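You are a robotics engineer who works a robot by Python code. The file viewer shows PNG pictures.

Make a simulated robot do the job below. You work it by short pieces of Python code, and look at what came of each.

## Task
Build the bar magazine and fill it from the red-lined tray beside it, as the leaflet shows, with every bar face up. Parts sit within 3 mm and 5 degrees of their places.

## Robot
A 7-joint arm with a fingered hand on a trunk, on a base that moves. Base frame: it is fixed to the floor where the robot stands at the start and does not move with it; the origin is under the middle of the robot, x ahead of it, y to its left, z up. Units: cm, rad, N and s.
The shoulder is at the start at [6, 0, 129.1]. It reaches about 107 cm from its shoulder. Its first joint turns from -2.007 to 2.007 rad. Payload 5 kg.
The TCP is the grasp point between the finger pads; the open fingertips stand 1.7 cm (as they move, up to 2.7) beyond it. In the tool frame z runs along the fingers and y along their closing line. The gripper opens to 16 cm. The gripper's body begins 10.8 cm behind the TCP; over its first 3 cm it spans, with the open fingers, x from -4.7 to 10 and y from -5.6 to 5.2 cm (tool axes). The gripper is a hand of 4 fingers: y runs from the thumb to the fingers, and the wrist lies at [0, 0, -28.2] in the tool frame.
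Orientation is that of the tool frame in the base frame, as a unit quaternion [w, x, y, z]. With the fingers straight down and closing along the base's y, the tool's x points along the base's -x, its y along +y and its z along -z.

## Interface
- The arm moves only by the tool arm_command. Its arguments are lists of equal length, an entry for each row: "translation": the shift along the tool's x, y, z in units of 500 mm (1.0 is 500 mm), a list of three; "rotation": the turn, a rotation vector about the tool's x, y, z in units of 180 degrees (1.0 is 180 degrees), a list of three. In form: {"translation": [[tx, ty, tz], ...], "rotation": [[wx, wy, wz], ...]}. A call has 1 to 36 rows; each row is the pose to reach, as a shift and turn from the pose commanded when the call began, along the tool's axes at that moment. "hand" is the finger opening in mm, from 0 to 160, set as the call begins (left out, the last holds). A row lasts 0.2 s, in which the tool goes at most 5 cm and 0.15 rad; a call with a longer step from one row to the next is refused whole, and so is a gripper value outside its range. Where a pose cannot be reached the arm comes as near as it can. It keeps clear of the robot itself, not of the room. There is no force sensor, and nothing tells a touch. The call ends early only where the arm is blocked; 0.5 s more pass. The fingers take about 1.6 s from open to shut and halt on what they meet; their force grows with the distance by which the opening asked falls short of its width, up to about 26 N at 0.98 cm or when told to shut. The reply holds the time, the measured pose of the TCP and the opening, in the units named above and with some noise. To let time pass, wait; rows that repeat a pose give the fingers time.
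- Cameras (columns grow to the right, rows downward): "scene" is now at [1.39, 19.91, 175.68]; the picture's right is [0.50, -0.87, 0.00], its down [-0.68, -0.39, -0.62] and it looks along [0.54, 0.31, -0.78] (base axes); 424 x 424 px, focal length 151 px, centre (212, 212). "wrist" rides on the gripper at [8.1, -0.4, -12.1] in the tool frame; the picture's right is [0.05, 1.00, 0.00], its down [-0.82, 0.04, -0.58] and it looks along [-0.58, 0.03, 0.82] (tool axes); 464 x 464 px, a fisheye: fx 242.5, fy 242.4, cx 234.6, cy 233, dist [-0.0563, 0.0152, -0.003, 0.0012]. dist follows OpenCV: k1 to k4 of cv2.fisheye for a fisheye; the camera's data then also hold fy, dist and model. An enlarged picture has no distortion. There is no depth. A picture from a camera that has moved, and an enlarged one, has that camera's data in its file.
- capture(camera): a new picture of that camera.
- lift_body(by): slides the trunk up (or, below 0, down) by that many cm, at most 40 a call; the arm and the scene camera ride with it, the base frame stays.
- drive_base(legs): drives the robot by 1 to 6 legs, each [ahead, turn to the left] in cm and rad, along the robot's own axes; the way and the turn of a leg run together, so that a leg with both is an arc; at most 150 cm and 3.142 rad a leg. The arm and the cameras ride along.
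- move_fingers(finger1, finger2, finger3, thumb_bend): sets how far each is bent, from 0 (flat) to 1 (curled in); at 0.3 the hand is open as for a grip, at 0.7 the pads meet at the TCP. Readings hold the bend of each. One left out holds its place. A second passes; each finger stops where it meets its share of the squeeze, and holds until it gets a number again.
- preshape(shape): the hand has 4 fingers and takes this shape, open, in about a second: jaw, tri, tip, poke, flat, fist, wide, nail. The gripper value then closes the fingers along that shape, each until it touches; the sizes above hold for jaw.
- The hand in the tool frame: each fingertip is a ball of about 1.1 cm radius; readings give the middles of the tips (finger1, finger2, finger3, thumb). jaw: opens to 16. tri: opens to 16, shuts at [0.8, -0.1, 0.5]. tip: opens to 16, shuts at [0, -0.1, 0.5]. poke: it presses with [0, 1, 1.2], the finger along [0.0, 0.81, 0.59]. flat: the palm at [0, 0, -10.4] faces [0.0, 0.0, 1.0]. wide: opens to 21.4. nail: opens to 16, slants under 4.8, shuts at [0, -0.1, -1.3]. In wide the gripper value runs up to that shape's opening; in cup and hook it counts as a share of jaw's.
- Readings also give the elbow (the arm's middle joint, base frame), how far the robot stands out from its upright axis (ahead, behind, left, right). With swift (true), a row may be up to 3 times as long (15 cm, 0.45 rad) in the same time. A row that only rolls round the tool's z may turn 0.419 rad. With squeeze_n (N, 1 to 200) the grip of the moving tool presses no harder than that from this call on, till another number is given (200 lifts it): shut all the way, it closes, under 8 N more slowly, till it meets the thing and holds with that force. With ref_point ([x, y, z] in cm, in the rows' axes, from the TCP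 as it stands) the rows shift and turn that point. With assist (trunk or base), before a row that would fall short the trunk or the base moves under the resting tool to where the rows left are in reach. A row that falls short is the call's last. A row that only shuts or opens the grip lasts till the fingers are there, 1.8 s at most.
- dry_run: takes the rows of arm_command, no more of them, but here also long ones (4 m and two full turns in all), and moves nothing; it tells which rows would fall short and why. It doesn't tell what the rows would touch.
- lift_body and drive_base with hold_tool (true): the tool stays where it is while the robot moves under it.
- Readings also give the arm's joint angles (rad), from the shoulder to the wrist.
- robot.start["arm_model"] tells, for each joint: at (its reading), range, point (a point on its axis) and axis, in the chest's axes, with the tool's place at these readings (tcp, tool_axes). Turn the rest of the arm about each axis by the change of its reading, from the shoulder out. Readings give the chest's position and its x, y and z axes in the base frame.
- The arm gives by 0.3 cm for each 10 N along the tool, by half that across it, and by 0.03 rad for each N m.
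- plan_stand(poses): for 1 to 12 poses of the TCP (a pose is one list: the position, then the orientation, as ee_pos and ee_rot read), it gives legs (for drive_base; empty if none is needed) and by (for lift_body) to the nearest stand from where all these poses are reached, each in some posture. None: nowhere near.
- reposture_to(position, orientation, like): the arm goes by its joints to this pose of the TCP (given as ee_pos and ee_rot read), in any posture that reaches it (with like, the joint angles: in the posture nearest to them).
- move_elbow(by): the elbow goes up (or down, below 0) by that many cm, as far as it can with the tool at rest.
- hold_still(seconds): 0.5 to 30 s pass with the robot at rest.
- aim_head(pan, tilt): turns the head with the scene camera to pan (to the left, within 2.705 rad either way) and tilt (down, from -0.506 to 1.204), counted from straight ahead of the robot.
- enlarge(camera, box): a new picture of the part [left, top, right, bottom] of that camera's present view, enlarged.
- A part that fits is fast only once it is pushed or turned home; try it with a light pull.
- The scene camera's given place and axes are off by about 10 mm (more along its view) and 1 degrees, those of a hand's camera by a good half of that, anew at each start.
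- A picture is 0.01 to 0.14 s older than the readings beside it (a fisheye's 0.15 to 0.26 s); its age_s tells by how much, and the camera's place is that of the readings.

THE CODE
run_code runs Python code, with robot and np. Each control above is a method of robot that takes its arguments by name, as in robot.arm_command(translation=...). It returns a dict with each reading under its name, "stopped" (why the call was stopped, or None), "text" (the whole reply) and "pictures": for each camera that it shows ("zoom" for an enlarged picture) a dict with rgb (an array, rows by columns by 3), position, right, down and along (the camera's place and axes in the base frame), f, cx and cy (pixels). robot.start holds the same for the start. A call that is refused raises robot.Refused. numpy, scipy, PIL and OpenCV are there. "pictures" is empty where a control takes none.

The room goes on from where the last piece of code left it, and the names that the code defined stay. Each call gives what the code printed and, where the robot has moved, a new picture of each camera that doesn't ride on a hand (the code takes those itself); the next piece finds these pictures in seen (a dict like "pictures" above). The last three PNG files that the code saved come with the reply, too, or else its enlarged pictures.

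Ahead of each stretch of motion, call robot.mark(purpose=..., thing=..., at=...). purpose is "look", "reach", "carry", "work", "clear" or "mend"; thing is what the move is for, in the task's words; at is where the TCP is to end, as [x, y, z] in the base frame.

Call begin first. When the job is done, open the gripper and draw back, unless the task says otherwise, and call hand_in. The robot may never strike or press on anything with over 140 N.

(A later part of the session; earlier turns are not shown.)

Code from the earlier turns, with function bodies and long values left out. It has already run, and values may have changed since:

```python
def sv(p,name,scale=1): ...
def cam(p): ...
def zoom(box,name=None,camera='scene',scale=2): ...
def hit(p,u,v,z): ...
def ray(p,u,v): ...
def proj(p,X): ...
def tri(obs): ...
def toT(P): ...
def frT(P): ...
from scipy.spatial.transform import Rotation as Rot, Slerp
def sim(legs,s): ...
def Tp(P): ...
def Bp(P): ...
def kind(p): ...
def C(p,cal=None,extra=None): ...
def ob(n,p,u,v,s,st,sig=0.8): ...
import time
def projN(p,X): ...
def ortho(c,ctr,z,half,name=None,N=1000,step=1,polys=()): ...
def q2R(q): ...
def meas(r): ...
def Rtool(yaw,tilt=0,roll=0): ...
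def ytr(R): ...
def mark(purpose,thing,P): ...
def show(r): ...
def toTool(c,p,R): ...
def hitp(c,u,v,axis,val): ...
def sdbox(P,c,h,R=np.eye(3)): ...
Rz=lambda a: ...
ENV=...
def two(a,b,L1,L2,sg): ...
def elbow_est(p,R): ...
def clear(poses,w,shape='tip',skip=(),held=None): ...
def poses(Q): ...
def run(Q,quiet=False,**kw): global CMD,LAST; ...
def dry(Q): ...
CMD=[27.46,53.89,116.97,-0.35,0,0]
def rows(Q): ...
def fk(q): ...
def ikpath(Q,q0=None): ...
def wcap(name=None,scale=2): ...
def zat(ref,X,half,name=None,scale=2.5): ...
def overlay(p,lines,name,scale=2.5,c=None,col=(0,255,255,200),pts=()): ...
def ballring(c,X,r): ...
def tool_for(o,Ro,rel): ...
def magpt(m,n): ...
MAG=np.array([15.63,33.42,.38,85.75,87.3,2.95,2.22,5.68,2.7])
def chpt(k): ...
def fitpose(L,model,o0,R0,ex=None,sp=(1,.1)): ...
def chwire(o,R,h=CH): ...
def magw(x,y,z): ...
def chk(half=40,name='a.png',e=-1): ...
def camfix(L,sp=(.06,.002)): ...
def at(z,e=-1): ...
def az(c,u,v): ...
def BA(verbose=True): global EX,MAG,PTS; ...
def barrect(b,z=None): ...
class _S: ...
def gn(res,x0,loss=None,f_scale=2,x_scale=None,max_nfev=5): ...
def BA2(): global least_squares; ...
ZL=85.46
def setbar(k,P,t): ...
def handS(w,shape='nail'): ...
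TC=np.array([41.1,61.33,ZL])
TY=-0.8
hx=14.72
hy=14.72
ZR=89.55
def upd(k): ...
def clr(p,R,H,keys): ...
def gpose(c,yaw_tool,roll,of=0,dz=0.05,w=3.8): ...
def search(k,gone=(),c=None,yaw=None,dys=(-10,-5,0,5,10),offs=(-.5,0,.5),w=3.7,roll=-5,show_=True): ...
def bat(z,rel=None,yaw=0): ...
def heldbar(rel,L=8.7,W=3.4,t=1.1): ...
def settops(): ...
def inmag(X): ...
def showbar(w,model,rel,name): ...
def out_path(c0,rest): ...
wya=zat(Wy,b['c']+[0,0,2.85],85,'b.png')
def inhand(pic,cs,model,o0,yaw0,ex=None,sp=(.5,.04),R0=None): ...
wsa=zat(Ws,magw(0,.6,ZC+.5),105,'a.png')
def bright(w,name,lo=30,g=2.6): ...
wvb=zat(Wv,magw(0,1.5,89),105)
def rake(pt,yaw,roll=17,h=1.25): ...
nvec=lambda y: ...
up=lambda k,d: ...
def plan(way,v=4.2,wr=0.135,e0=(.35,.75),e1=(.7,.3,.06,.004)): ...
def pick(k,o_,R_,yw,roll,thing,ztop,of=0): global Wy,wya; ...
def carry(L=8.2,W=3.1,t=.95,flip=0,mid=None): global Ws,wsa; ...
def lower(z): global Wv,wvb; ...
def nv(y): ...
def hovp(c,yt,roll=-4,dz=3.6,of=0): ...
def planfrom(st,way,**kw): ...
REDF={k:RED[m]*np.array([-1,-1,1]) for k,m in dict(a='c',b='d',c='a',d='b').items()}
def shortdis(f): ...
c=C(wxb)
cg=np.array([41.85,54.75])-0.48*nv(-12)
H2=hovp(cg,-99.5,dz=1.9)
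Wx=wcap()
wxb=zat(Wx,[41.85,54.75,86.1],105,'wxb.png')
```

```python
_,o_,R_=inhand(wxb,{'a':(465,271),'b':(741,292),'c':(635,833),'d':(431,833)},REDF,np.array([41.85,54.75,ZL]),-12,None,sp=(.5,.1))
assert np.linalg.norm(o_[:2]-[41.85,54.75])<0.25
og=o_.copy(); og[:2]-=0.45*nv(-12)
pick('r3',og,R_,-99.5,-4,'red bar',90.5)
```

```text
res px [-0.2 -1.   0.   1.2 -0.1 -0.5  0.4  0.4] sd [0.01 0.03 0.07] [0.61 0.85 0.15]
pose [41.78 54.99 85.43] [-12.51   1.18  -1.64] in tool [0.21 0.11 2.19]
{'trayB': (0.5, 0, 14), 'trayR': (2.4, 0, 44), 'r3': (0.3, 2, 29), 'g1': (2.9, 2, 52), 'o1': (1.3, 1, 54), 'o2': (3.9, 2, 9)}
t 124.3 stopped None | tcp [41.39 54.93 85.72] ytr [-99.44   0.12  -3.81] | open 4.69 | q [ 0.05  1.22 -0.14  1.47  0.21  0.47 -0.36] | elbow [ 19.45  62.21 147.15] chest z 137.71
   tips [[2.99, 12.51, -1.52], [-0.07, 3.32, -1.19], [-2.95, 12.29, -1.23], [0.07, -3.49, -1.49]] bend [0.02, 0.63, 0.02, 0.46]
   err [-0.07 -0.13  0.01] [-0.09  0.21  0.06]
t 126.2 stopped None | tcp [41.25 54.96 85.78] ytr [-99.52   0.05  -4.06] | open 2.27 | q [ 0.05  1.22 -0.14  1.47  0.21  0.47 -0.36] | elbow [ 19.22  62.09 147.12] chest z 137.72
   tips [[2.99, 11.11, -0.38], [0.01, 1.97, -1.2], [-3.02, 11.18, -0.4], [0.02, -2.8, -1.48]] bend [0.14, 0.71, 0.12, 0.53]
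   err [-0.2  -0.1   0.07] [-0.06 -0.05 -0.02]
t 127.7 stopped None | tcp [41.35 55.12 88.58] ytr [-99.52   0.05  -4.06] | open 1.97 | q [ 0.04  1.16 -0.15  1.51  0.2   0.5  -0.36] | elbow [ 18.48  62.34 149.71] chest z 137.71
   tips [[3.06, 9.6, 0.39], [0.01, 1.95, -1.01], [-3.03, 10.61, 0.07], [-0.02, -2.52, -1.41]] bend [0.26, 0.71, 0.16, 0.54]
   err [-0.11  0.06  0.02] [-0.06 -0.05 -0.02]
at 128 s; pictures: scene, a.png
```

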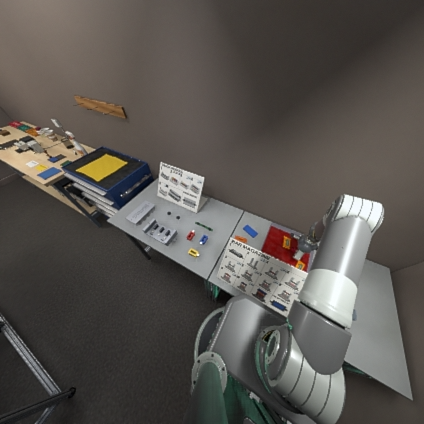

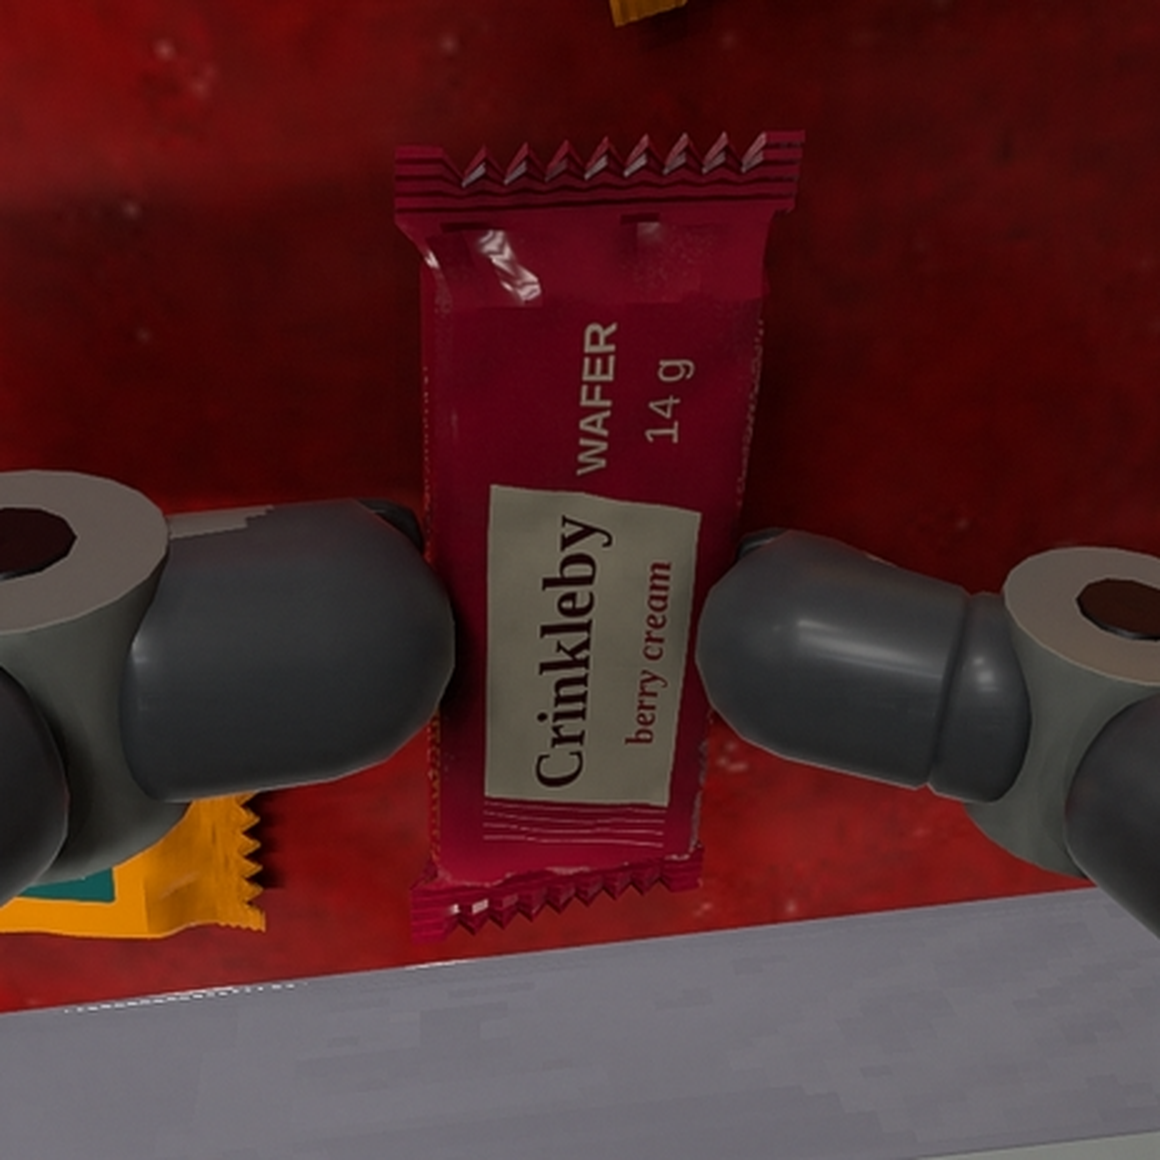

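```python
BT,o_,R_=inhand(wya,{'a':(396,145),'b':(805,130),'c':(700,888),'d':(413,940)},REDF,np.array([41.4,55,88.3]),-10,None,sp=(1,.5))
print(BT)
wyb=zat(wcap(),[41.4,55,88.9],85); bright(wyb,'wyb.png')
print(show(robot.capture(camera='wrist')) if False else '')
```

```text
res px [-0.3 -0.8  0.1  1.1  0.  -0.7  0.2  0.5] sd [0.01 0.03 0.04] [0.36 0.51 0.1 ]
pose [41.19 55.08 88.34] [-9.51 10.79 -0.47] in tool [-0.02 -0.28  0.2 ]
(array([-0.02, -0.28,  0.2 ]), array([[-0.  ,  1.  ,  0.01],
       [ 0.97, -0.  ,  0.26],
       [ 0.26,  0.01, -0.97]]))
at 128 s; pictures: wyb.png
```

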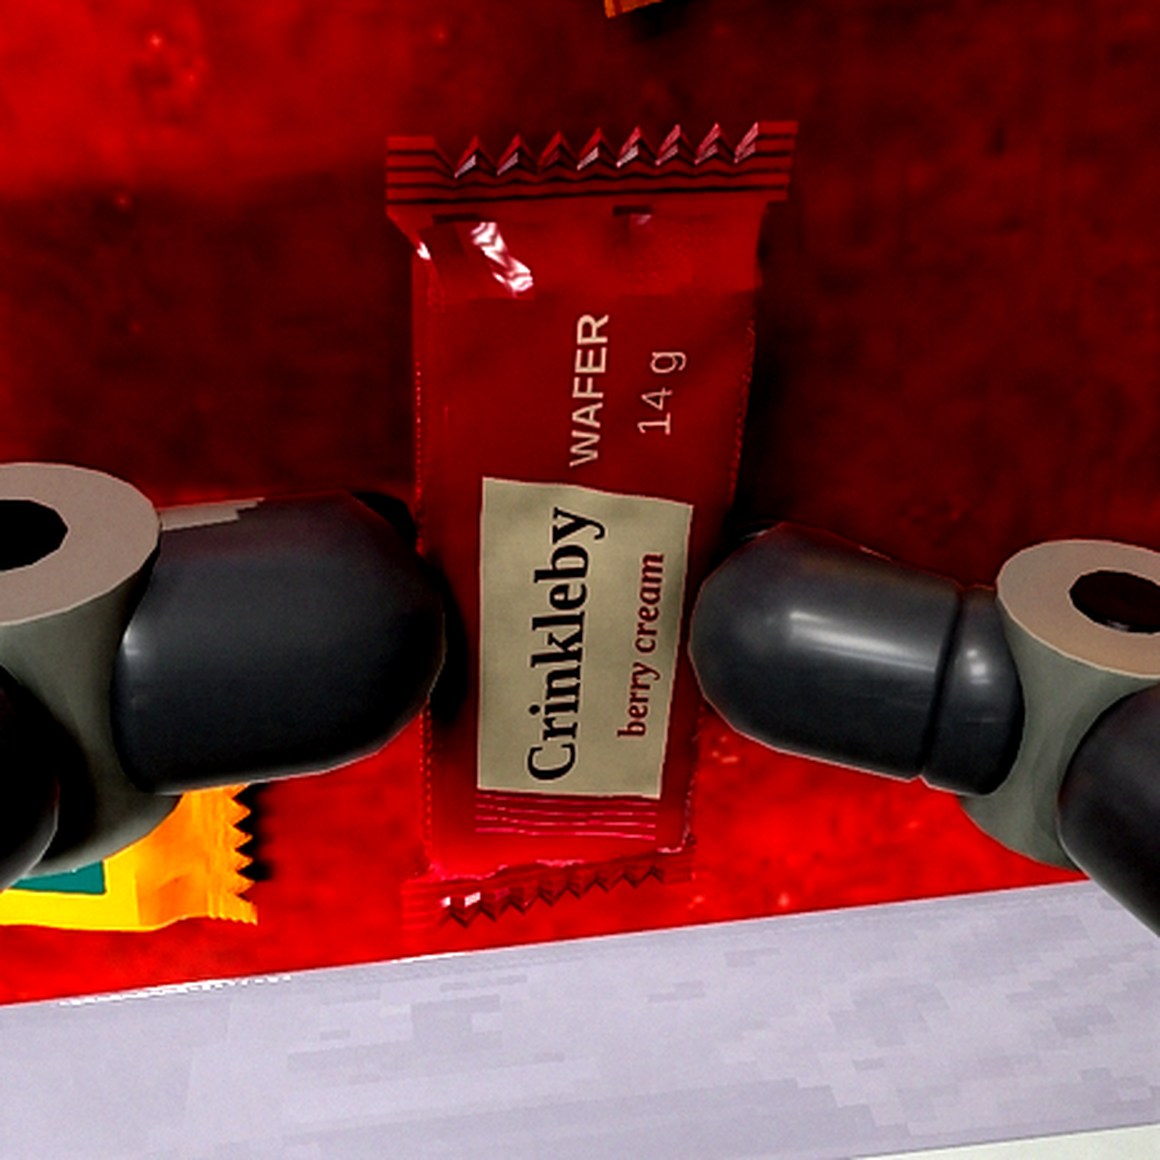

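```python
time.sleep(1.5)
wyc=zat(wcap(),[41.4,55,88.9],85)
print(wyb['cx'],wyb['cy'],wyc['cx'],wyc['cy'])
d=np.abs(wyc['rgb'].astype(float)-wyb['rgb']).mean(2); print(d.mean(), np.percentile(d,99))
am=robot.start['arm_model']; print(am)
def virt(BT,keep):
    o,R=BT; ang=np.degrees(np.arctan2(R[2,0],R[1,0]))
    Rv=R@Rot.from_euler('y',-(ang-keep),degrees=True).as_matrix()
    a2=np.degrees(np.arctan2(Rv[2,0],Rv[1,0]))
    if abs(a2-keep)>0.5: Rv=R@Rot.from_euler('y',(ang-keep),degrees=True).as_matrix()
    return (o+R@[0,0,.6]-Rv@[0,0,.6],Rv)
for keep in(15,10,7):
    B=virt(BT,keep); print(keep,B[0],np.round(bat(99,B),2))
bright(wyc,'wyc.png')
```

```text
239.5 252.9 239.5 252.9
1.5381722527744748 4.0
{'at': [0.02025, 0.39305, -0.23806, 2.03453, -0.08727, 0.8484, -2.13436], 'range': [[-1.95477, 1.95477], [-0.31416, 2.70526], [-2.56563, 2.56563], [0.03491, 2.56563], [-2.86234, 2.86234], [-2.86234, 2.86234], [-3.00197, 3.00197]], 'point': [[5.99, 0.0, -9.99], [5.99, -0.01, 0.01], [10.44, -0.1, 10.73], [24.34, -1.31, 34.27], [35.16, -4.6, 27.5], [51.93, -10.58, 7.56], [51.92, -10.59, 0.56]], 'axis': [[0.0, 0.0, -1.0], [0.0202, 0.9998, 0.0], [0.3829, -0.0078, 0.9238], [0.2375, 0.9672, -0.0903], [0.6272, -0.2237, -0.746], [0.4626, 0.7315, -0.5008], [-0.0004, -0.0007, -1.0]], 'slides': [False, False, False, False, False, False, False], 'tcp': [51.92, -10.6, -20.62], 'tool_axes': [[-1.0, 0.0003, 0.0004], [0.0003, 1.0, -0.0007], [-0.0004, -0.0007, -1.0]]}
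15 [-0.02 -0.28  0.2 ] [ 15.81  33.52  99.27 -89.64  -0.47 -15.  ]
10 [-0.02 -0.23  0.21] [ 15.78  33.52  99.25 -89.68  -0.47 -10.  ]
7 [-0.02 -0.2   0.22] [ 15.76  33.52  99.24 -89.71  -0.47  -7.  ]
at 128 s; pictures: wyc.png
```

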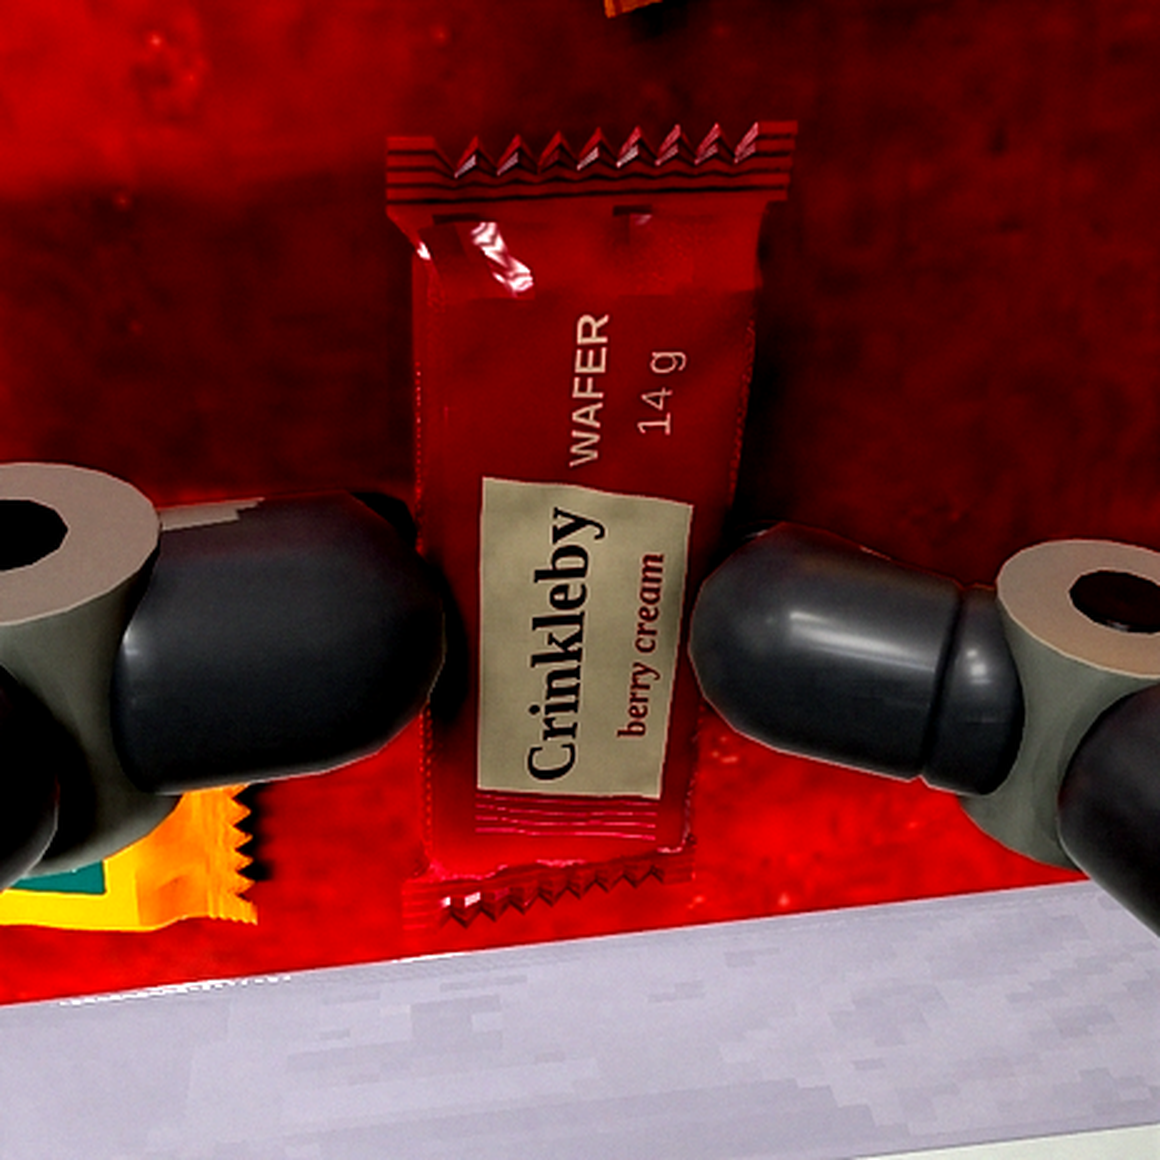

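```python
BTr=BT; BT=virt(BTr,3); BT=(BT[0]+[0,0,0.25],BT[1])
carry(8.72,3.38,1.3)
```

```text
[ 15.72  33.51  99.48 -89.74  -0.46  -3.  ]
15 {'trayB': (4.4, 0, 14), 'trayR': (4.6, 0, 89), 'ch1': (0.7, 12, 84), 'ch2': (0.7, 12, 88)}
t 130.8 stopped None | tcp [15.74 33.38 99.52] ytr [-89.97  -0.29  -3.23] | open 1.96 | q [ 0.76  0.73 -0.01  2.08  0.08  0.34 -1.01] | elbow [  2.06  44.85 163.77] chest z 137.71
   tips [[2.99, 9.5, 0.37], [0.05, 1.94, -1.06], [-3.03, 10.61, 0.07], [-0.04, -2.56, -1.34]] bend [0.27, 0.71, 0.16, 0.54]
   err [ 0.02 -0.14  0.04] [-0.17 -0.23 -0.24]
at 131 s; pictures: scene, a.png
```

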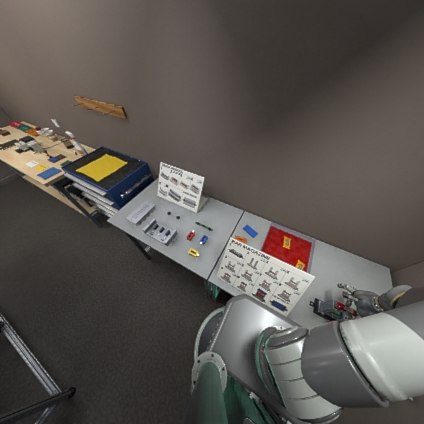

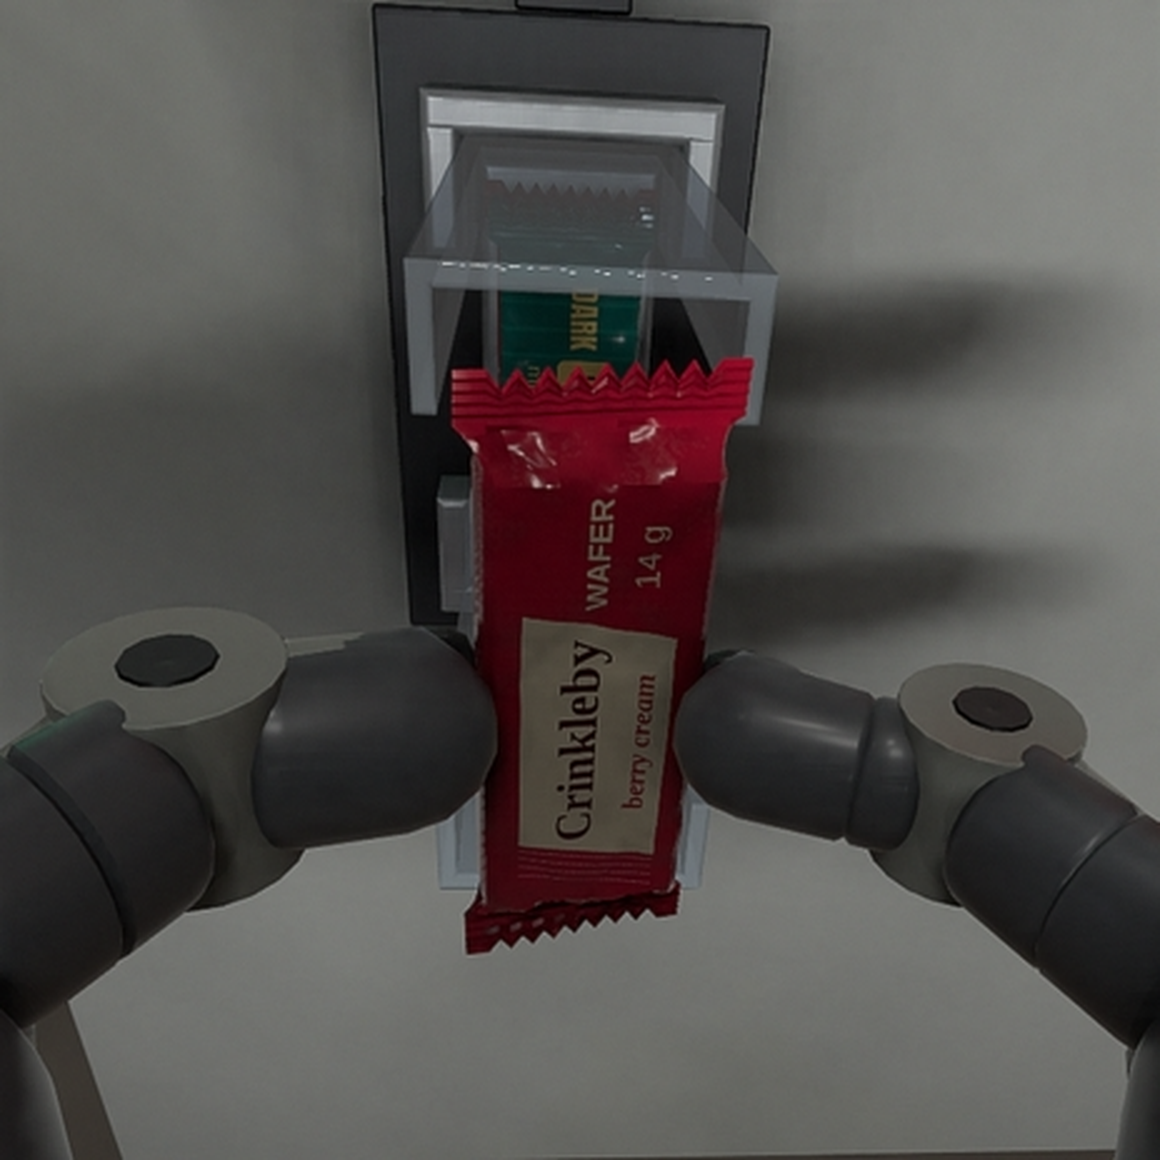

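```python
ex=camfix([(wsa,2.5,'oc_F_L',420,89),(wsa,2.5,'oc_B_L',725,103),(wsa,2.5,'LwF',404,257),(wsa,2.5,'LwB',778,275),(wsa,2.5,'LfF',412,413),(wsa,2.5,'LfB',760,425),(wsa,2.5,'RwF',439,888),(wsa,2.5,'RwB',701,888)])
BTr,o_,R_=inhand(wsa,{'a':(452,369),'b':(755,358),'c':(678,913),'d':(466,953)},REDF,magw(0,0,99.2),MAG[2],ex,sp=(.5,.3))
for k in REDF: print(k,inmag(o_+R_@REDF[k]))
print(inmag(o_+R_@[0,0,.6]))
BT=virt(BTr,3); BT=(BT[0]+[0,0,0.25],BT[1]); print(CMD,bat(99.0))
```

```text
camfix [ 0.08 -0.05  0.18] [-0.07  0.    0.01] res [-0.3 -0.4 -0.2  0.2 -0.1  0.6  0.8 -0.5  0.2  0.3  0.2 -0.2  0.1  0.3 -0.5  0.3]
res px [-0.2 -0.4  0.1  0.5 -0.1 -0.3  0.3  0.2] sd [0.01 0.03 0.05] [0.39 0.61 0.13]
pose [15.53 33.44 99.27] [ 0.17 11.73  0.43] in tool [-0.08 -0.2   0.2 ]
a [ -1.51   4.33 100.5 ]
b [ 1.76  4.26 99.56]
c [ 1.66 -4.44 99.32]
d [ -1.6   -4.41 100.22]
[ 0.07 -0.06 99.86]
[np.float64(15.720264761237269), np.float64(33.51481552336827), np.float64(99.47934123243336), np.float64(-89.73780098665642), np.float64(-0.46254363966977474), np.float64(-2.9997044316939303)] [np.float64(15.639183237659056), np.float64(33.57421115983782), np.float64(99.47216053832847), np.float64(-89.47537729094715), np.float64(-0.044147418323544414), np.float64(-3.000079799251406)]
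at 131 s; pictures: none, as the robot has not moved
```

```python
lower(91.05)
```

```text
t 132.8 stopped None | tcp [15.62 33.47 91.52] ytr [-89.5   -0.12  -3.21] | open 1.96 | q [ 0.78  0.93  0.02  2.01  0.11  0.19 -0.98] | elbow [  5.11  41.16 157.25] chest z 137.71
   tips [[2.99, 9.5, 0.37], [0.05, 1.94, -1.06], [-3.03, 10.61, 0.07], [-0.04, -2.56, -1.34]] bend [0.27, 0.71, 0.16, 0.54]
   err [-0.02 -0.1  -0.  ] [ 0.08 -0.21 -0.02]
at 133 s; pictures: scene, a.png
```

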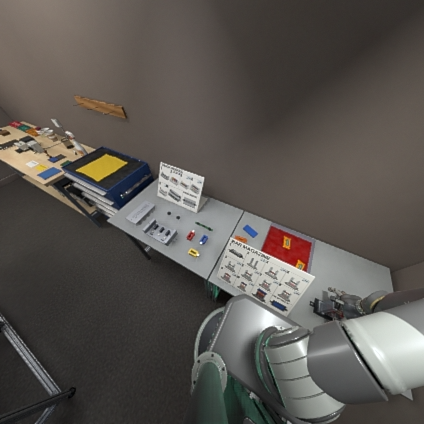

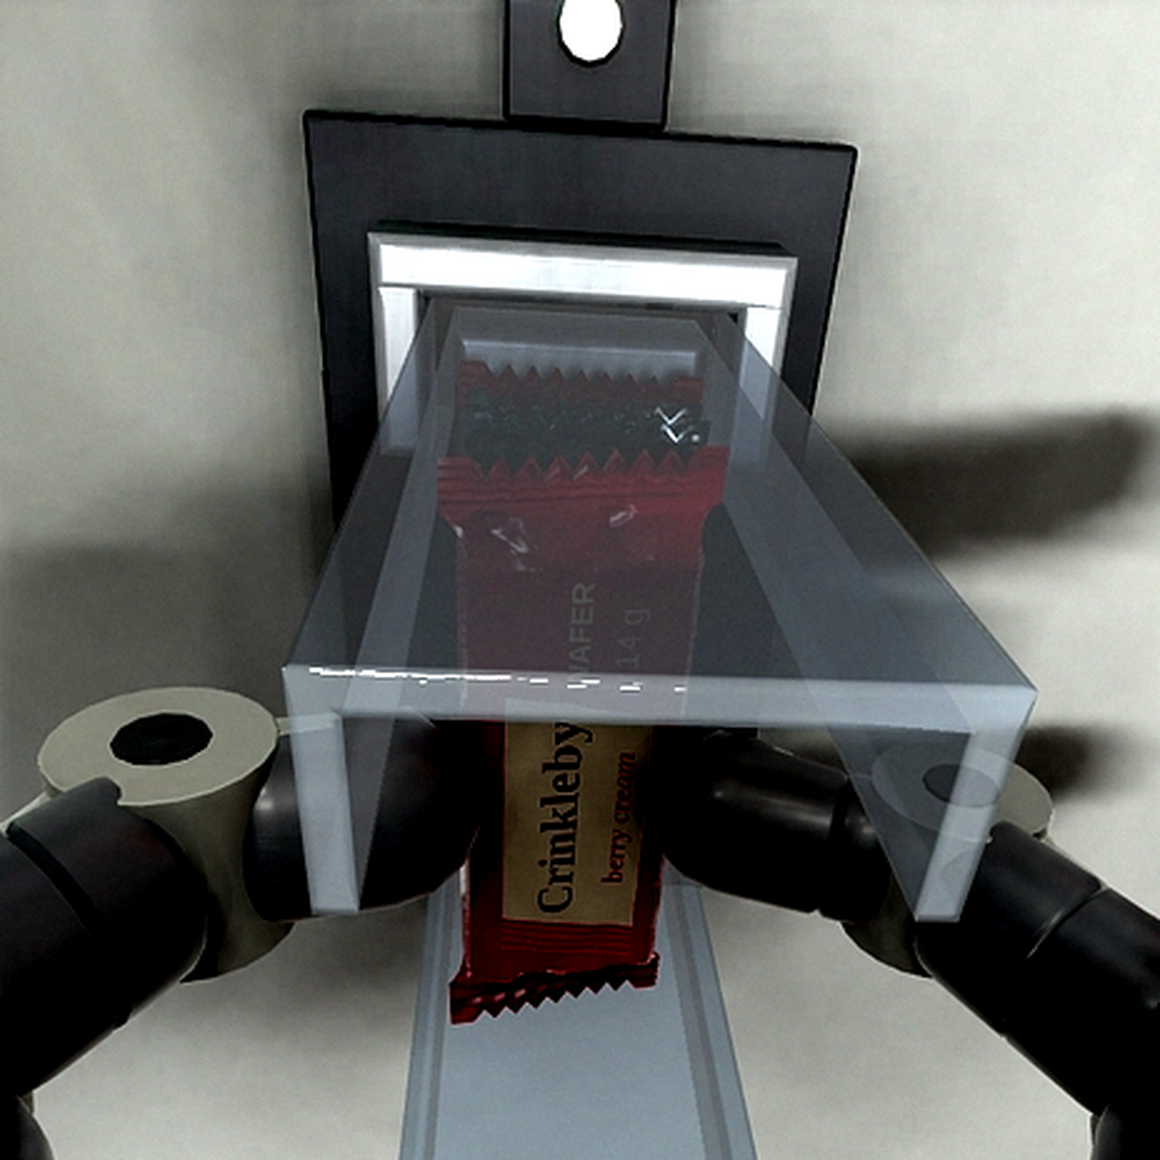

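```python
ex=camfix([(wvb,2.5,'oc_F_L',367,233),(wvb,2.5,'oc_B_L',797,258),(wvb,2.5,'LwF',283,666),(wvb,2.5,'LwB',1037,690),(wvb,2.5,'LfF',313,914),(wvb,2.5,'LfB',960,921)])
BTr,o_,R_=inhand(wvb,{'a':(440,457),'b':(728,445),'c':(655,985),'d':(451,1024)},REDF,magw(0,0,91.3),MAG[2],ex,sp=(.5,.3))
for k in REDF: print(k,inmag(o_+R_@REDF[k]))
print(inmag(o_+R_@[0,0,.6]))
BT=virt(BTr,3); BT=(BT[0]+[0,0,0.25],BT[1]); print(np.round(CMD,2),np.round(bat(91.05),2))
```

```text
camfix [0.01 0.07 0.11] [-0.05  0.    0.08] res [ 0.4  0.2 -0.2  0.2 -0.4  0.8  0.9 -0.6 -0.2 -0.1 -0.3 -0.4]
res px [-0.3 -0.7  0.1  0.9 -0.1 -0.6  0.3  0.4] sd [0.01 0.03 0.06] [0.44 0.69 0.14]
pose [15.34 33.38 91.17] [ 0.4  12.54 -0.71] in tool [-0.19 -0.31  0.33]
a [-1.71  4.29 92.34]
b [ 1.54  4.22 91.36]
c [ 1.51 -4.47 91.29]
d [-1.74 -4.45 92.23]
[-0.11 -0.1  91.76]
[ 15.64  33.57  91.52 -89.48  -0.04  -3.  ] [ 15.74  33.68  91.67 -89.68  -0.73  -3.  ]
at 133 s; pictures: none, as the robot has not moved
```

```python
b_=np.array([15.73,33.65,91.0,-89.55,-0.3,-3])
run([b_+[0,0,.25,0,0,0],b_+[0,0,.03,0,0,0],b_])
mark('clear','red bar',[CMD[0],CMD[1],101])
run([CMD],hand=41,squeeze_n=20)
wvc=zat(wcap(),magw(0,1.5,91.3),105); bright(wvc,'a.png')
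```

```text
t 133.7 stopped None | tcp [15.67 33.65 91.15] ytr [-89.49  -0.42  -2.84] | open 1.96 | q [ 0.78  0.95  0.02  2.    0.1   0.19 -0.98] | elbow [  5.58  41.   157.03] chest z 137.71
   tips [[2.99, 9.5, 0.37], [0.05, 1.94, -1.06], [-3.03, 10.61, 0.07], [-0.04, -2.56, -1.34]] bend [0.27, 0.71, 0.16, 0.54]
   err [-0.06 -0.    0.15] [0.11 0.16 0.06]
t 135.2 stopped None | tcp [15.66 33.64 91.13] ytr [-89.49  -0.42  -2.84] | open 4.08 | q [ 0.78  0.95  0.02  2.    0.11  0.19 -0.98] | elbow [  5.39  40.89 157.12] chest z 137.71
   tips [[2.99, 11.95, -0.98], [0.1, 3.11, -1.24], [-2.88, 11.77, -0.74], [0.01, -3.32, -1.34]] bend [0.05, 0.64, 0.08, 0.5]
   err [-0.07 -0.01  0.13] [0.11 0.16 0.06]
at 135 s; pictures: scene, a.png
```

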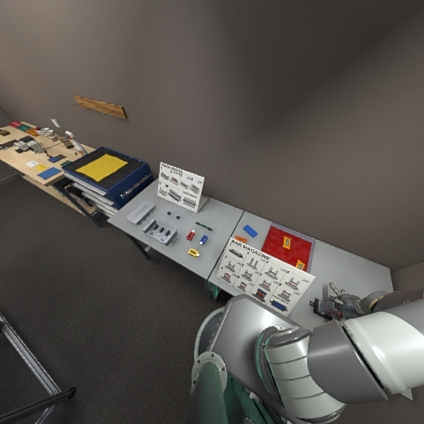

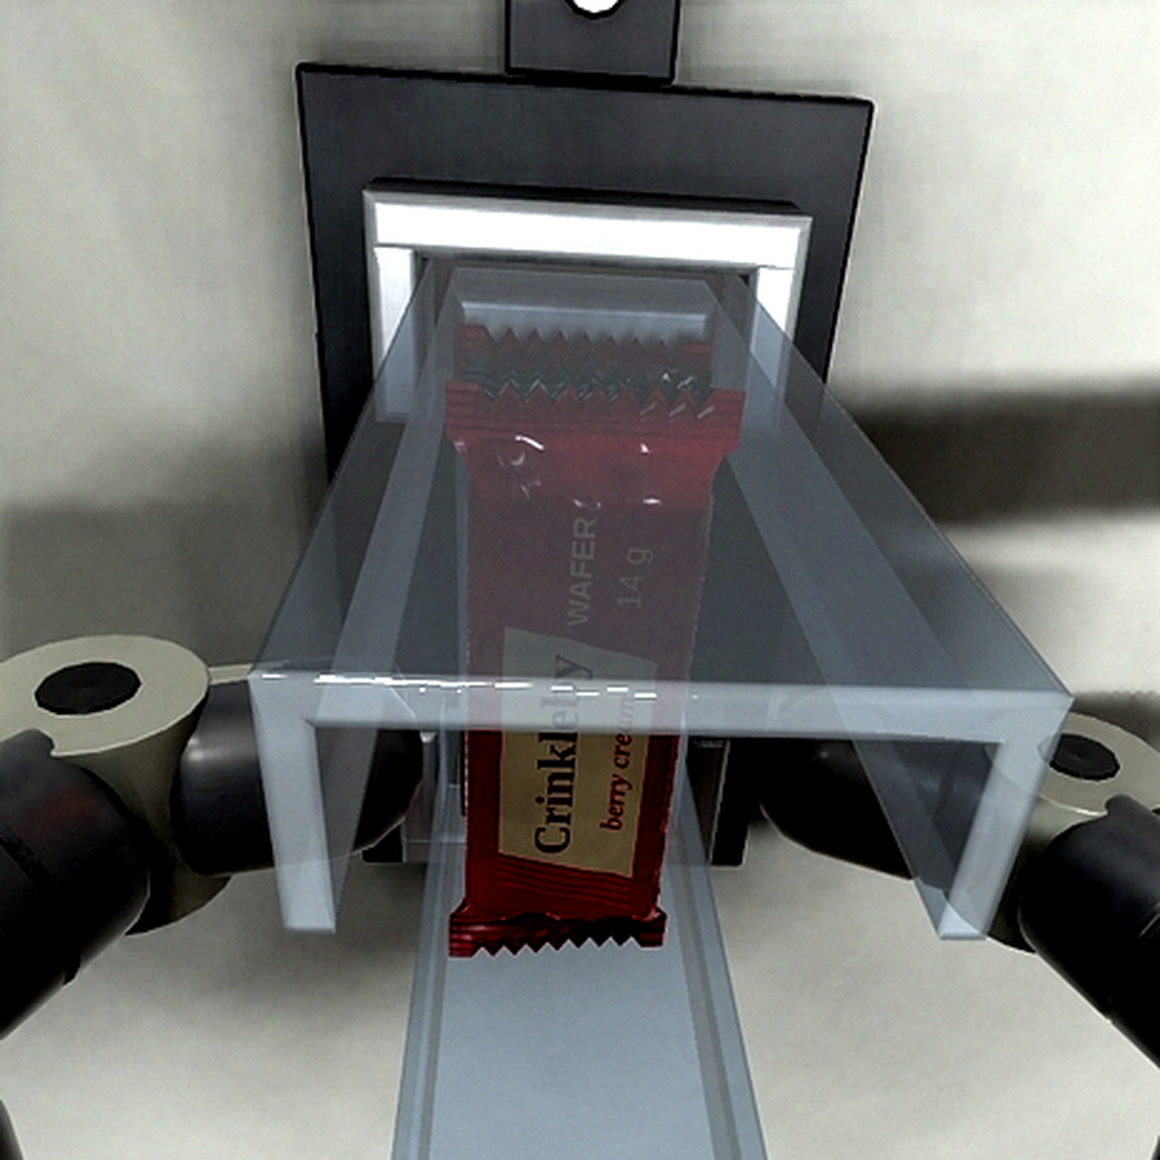

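```python
ex=camfix([(wvc,2.5,'oc_F_L',363,191),(wvc,2.5,'oc_B_L',813,217),(wvc,2.5,'LwF',248,673),(wvc,2.5,'LwB',1075,695),(wvc,2.5,'LfF',284,931),(wvc,2.5,'LfB',983,938)])
_,o_,R_=inhand(wvc,{'a':(448,381),'b':(744,391),'c':(664,947),'d':(449,956)},REDF,magw(0,0,90.6),MAG[2],ex,sp=(.5,.3))
print(inmag(o_+R_@[0,0,.6]))
shortdis(handS); print(); shortdis(clear); print(ENV['trayF'],ENV['leaflet'])
wz=zat(Wx,[29.5,61,86],70,'wz.png')
```

```text
camfix [ 0.   -0.02 -0.03] [0.01 0.07 0.1 ] res [ 0.3 -0.1 -0.6 -0.1 -0.4  0.2 -0.6 -0.   0.5  0.1  0.9 -0.2]
res px [-0.3 -0.9  0.1  1.  -0.3 -0.4  0.6  0.4] sd [0.01 0.03 0.06] [0.48 0.8  0.14]
pose [15.51 33.44 90.25] [-0.48  2.51 -2.26] in tool [-0.21 -0.26  0.73]
[-0.05 -0.03 90.85]
S shape 'nail' bool(!=) to L1 w 4.9 bool(>) to L3 _handS + NULL w, shape 'nail' bool(==) to L2 'tip' call2 return_value shape call2 return_value build_list0 S w 4 - 2 / d S build_tuple1 <code object chain at 0x559c29c9ba00, file "code56", line 6> make_function closure chain (3, 0, -3) get_iter to L6 x x 0 bool(==) to L5 chain build_list0 (0, 3.8, -10.8) list_extend1 0 7.1 d 0.4 * + -5.4 build_list3 0 5.4 d + -1.8 build_list3 0 3.0 d + -1.22 build_list3 build_list4 build_list0 (1.5, 1.4, 1.2, 1.15) list_extend1 call2 pop_top to L4 chain x 3.8 -10.8 build_list3 x 8.1 -6.2 build_list3 x 11.1 -2.9 build_list3 x 12.4 -1.4 build_list3 build_list4 build_list0 (1.5, 1.4, 1.2, 1.15) list_extend1 call2 pop_top to L4 end_for pop_top chain build_list0 (0, -3.8, -10.8) list_extend1 0 -7.4 d 0.4 * - -5.4 build_list3 0 -5.7 d - -1.7 build_list3 0 -3.33 d - -1.38 build_list3 build_list4 build_list0 (1.7, 1.6, 1.35, 1.25) list_extend1 call2 pop_top np vstack + NULL|self S _handS + NULL w call1 60 None binary_slice build_list2 call1 return_value

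handS + NULL w, shape call2 H build_map0 out held to L1 np vstack + NULL|self H, held build_list2 call1 H enumerate + NULL poses call1 get_iter extended_arg1 to L9 unpack_sequence2 i unpack_sequence2 p, R p, H None None build_slice2 None 3 build_slice2 build_tuple2 binary_subscr R T @ + P, H None None build_slice2 3 build_tuple2 binary_subscr rr elbow_est + NULL p, R call2 unpack_sequence3 Wp, El D np vstack + NULL|self P np linspace + NULL|self 0 1 8 call3 get_iter s swap2 build_list0 swap2 get_iter to L4 s, Wp El, Wp - s * + list_append2 to L3 end_for pop_top swap2 s build_list2 call1 P np r_ rr 6.5 build_list1 8 * build_tuple2 binary_subscr rr ENV items + NULL|self call0 get_iter to L8 unpack_sequence2 k unpack_sequence3 c h Rb k skip contains_op0 to L6 to L5 sdbox + NULL P c h Rb call4 rr - dd dd min + NULL|self call0 d k out contains_op1 to L7 d out k binary_subscr 0 binary_subscr bool(<) to L7 to L5 round + NULL float + NULL d call1 1 call2 i int + NULL dd argmin + NULL|self call0 call1 build_tuple3 out k store_subscr to L5 end_for pop_top extended_arg1 to L2 end_for pop_top out items + NULL|self call0 get_iter k v swap3 build_map0 swap2 get_iter to L12 unpack_sequence2 k v v 0 binary_subscr 5 bool(<) to L11 to L10 k v map_add2 to L10 end_for pop_top swap3 v k return_value swap2 pop_top swap2 s reraise0 swap2 pop_top swap3 v k reraise0
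(array([26.23, 61.54, 87.15]), [0.15, 15.020000000000001, 2.4], array([[ 1.  ,  0.01,  0.  ],
       [-0.01,  1.  , -0.  ],
       [-0.  ,  0.  ,  1.  ]])) (array([10.11, 73.85, 98.23]), [0.3, 21, np.float64(15.1484057164461)], array([[ 0.88,  0.  ,  0.48],
       [ 0.  ,  1.  ,  0.  ],
       [-0.48,  0.  ,  0.88]]))
at 135 s; pictures: wz.png
```

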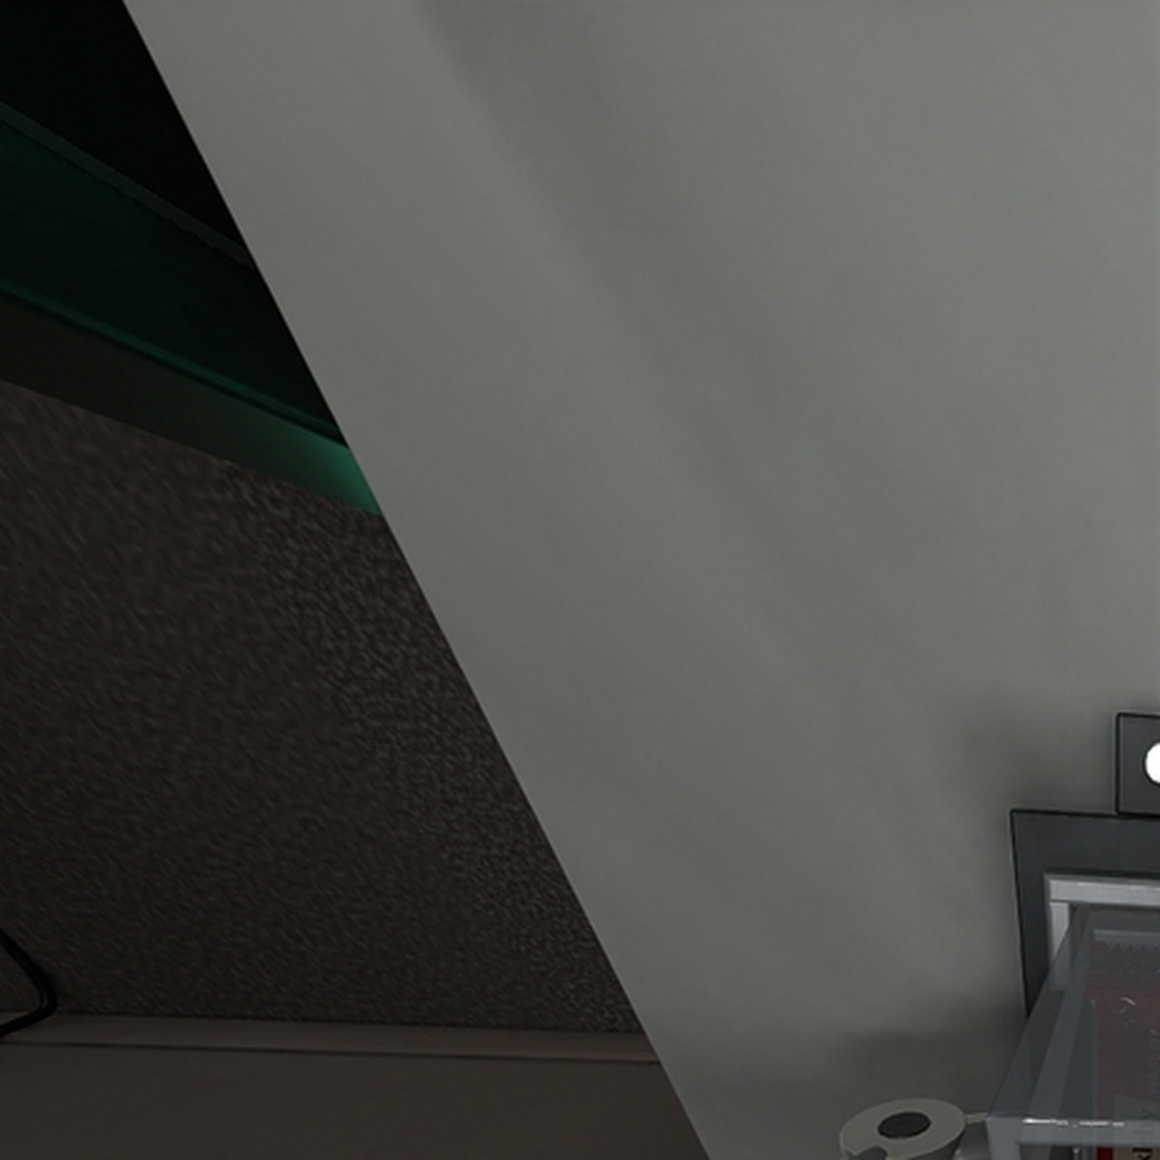

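```python
TH=np.array([0,-8.9,0.57])
def thp(x,y,z,yaw,roll): return list(np.array([x,y,z])-Rtool(yaw,0,roll)@TH)+[yaw,0,roll]
Ht=thp(28.6,61.05,91.3,-103,-1); print(Ht)
c0=list(CMD); c0[3:]=[-89.6,-0.3,-2.5]
Qa=out_path(c0,[[21.5,35,104,-91,0,-1.5],[33,44.5,102,-97,0,-1],list(np.array(Ht)+[0.5,-1.5,4.5,0.5,0,0]),Ht])
print(len(Qa), clear(poses(Qa[2:]),16,shape='tip'))
print(clear(poses(Qa[2:]),8,shape='tip'))
print(np.round(Qa,1)); dry(Qa)
print(np.round(handS(16,'tip')[45:60],1))
```

```text
[np.float64(37.26087989683078), np.float64(59.05047832466292), np.float64(92.02523960353096), -103, 0, -1]
18 {'trayF': (1.4, 14, 59), 'ch2': (3.5, 4, 59), 'g1': (3.8, 14, 59), 'o2': (4.4, 15, 29)}
{'trayF': (4.8, 14, 58), 'ch1': (3.1, 0, 59), 'ch2': (2.9, 0, 59), 'g1': (4.0, 15, 59), 'o2': (3.8, 15, 29)}
[[  15.7   33.6   92.3  -89.6   -0.3   -2.8]
 [  15.7   33.6   95.   -89.6   -0.3   -2.5]
 [  15.7   33.6   98.7  -89.6   -0.3   -2.5]
 [  16.9   33.9  102.   -89.8   -0.2   -2.3]
 [  20.    34.6  103.7  -90.6   -0.    -1.7]
 [  23.4   35.8  103.9  -91.7    0.    -1.4]
 [  26.5   37.8  103.6  -93.     0.    -1.2]
 [  29.3   40.1  103.1  -94.5    0.    -1.1]
 [  31.7   42.7  102.5  -96.     0.    -1. ]
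 [  33.7   45.7  101.7  -97.6    0.    -1. ]
 [  35.2   49.   100.8  -99.1    0.    -1. ]
 [  36.4   52.2   99.7 -100.5    0.    -1. ]
 [  37.4   55.5   98.3 -101.7    0.    -1. ]
 [  37.7   58.    95.7 -102.7    0.    -1. ]
 [  37.5   58.8   93.3 -102.9    0.    -1. ]
 [  37.3   59.    92.3 -103.     0.    -1. ]
 [  37.3   59.    92.  -103.     0.    -1. ]
 [  37.3   59.1   92.  -103.     0.    -1. ]]
every row is in reach
fingertips at the last pose, as now bent (base frame): [[104.3, 56.8, 93.3], [95.5, 53.4, 93.3], [104.3, 50.8, 93.1], [89.1, 53.1, 93.4]]
[[  0.   -3.8 -10.8   1.7]
 [  0.   -4.7  -9.4   1.7]
 [  0.   -5.6  -8.    1.6]
 [  0.   -6.4  -6.7   1.6]
 [  0.   -7.3  -5.3   1.6]
 [  0.   -7.3  -5.3   1.6]
 [  0.   -7.7  -4.4   1.5]
 [  0.   -8.2  -3.4   1.5]
 [  0.   -8.6  -2.5   1.4]
 [  0.   -9.1  -1.6   1.4]
 [  0.   -9.1  -1.6   1.4]
 [  0.   -9.1  -1.1   1.3]
 [  0.   -9.2  -0.6   1.3]
 [  0.   -9.2  -0.1   1.3]
 [  0.   -9.2   0.4   1.2]]
at 135 s; pictures: scene
```

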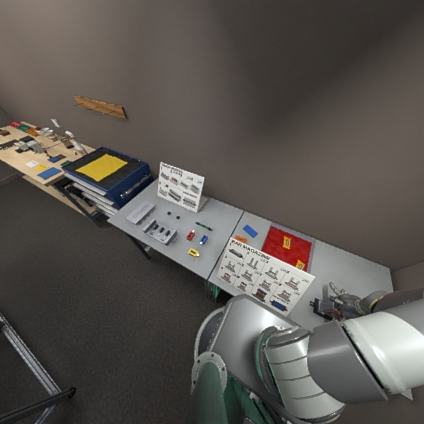

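```python
mark('reach','green bar',Ht[:3])
run(Qa,hand=160)
Wx=wcap('wx.png'); wxa=zat(Wx,[28.8,61,88],75,'wxa.png')
```

```text
t 139.1 stopped None | tcp [37.3  59.01 92.09] ytr [-102.85    0.02   -0.81] | open 15.86 | q [-0.02  1.04 -0.15  1.67  0.18  0.51 -0.24] | elbow [ 16.87  64.85 153.95] chest z 137.76
   tips [[3.08, 12.44, -1.39], [0.05, 9.02, 0.55], [-2.98, 12.54, -1.47], [0.02, -9.35, 0.37]] bend [0.02, 0.3, 0.02, 0.3]
   err [ 0.04 -0.04  0.06] [0.02 0.19 0.15]
at 139 s; pictures: scene, wx.png, wxa.png
```

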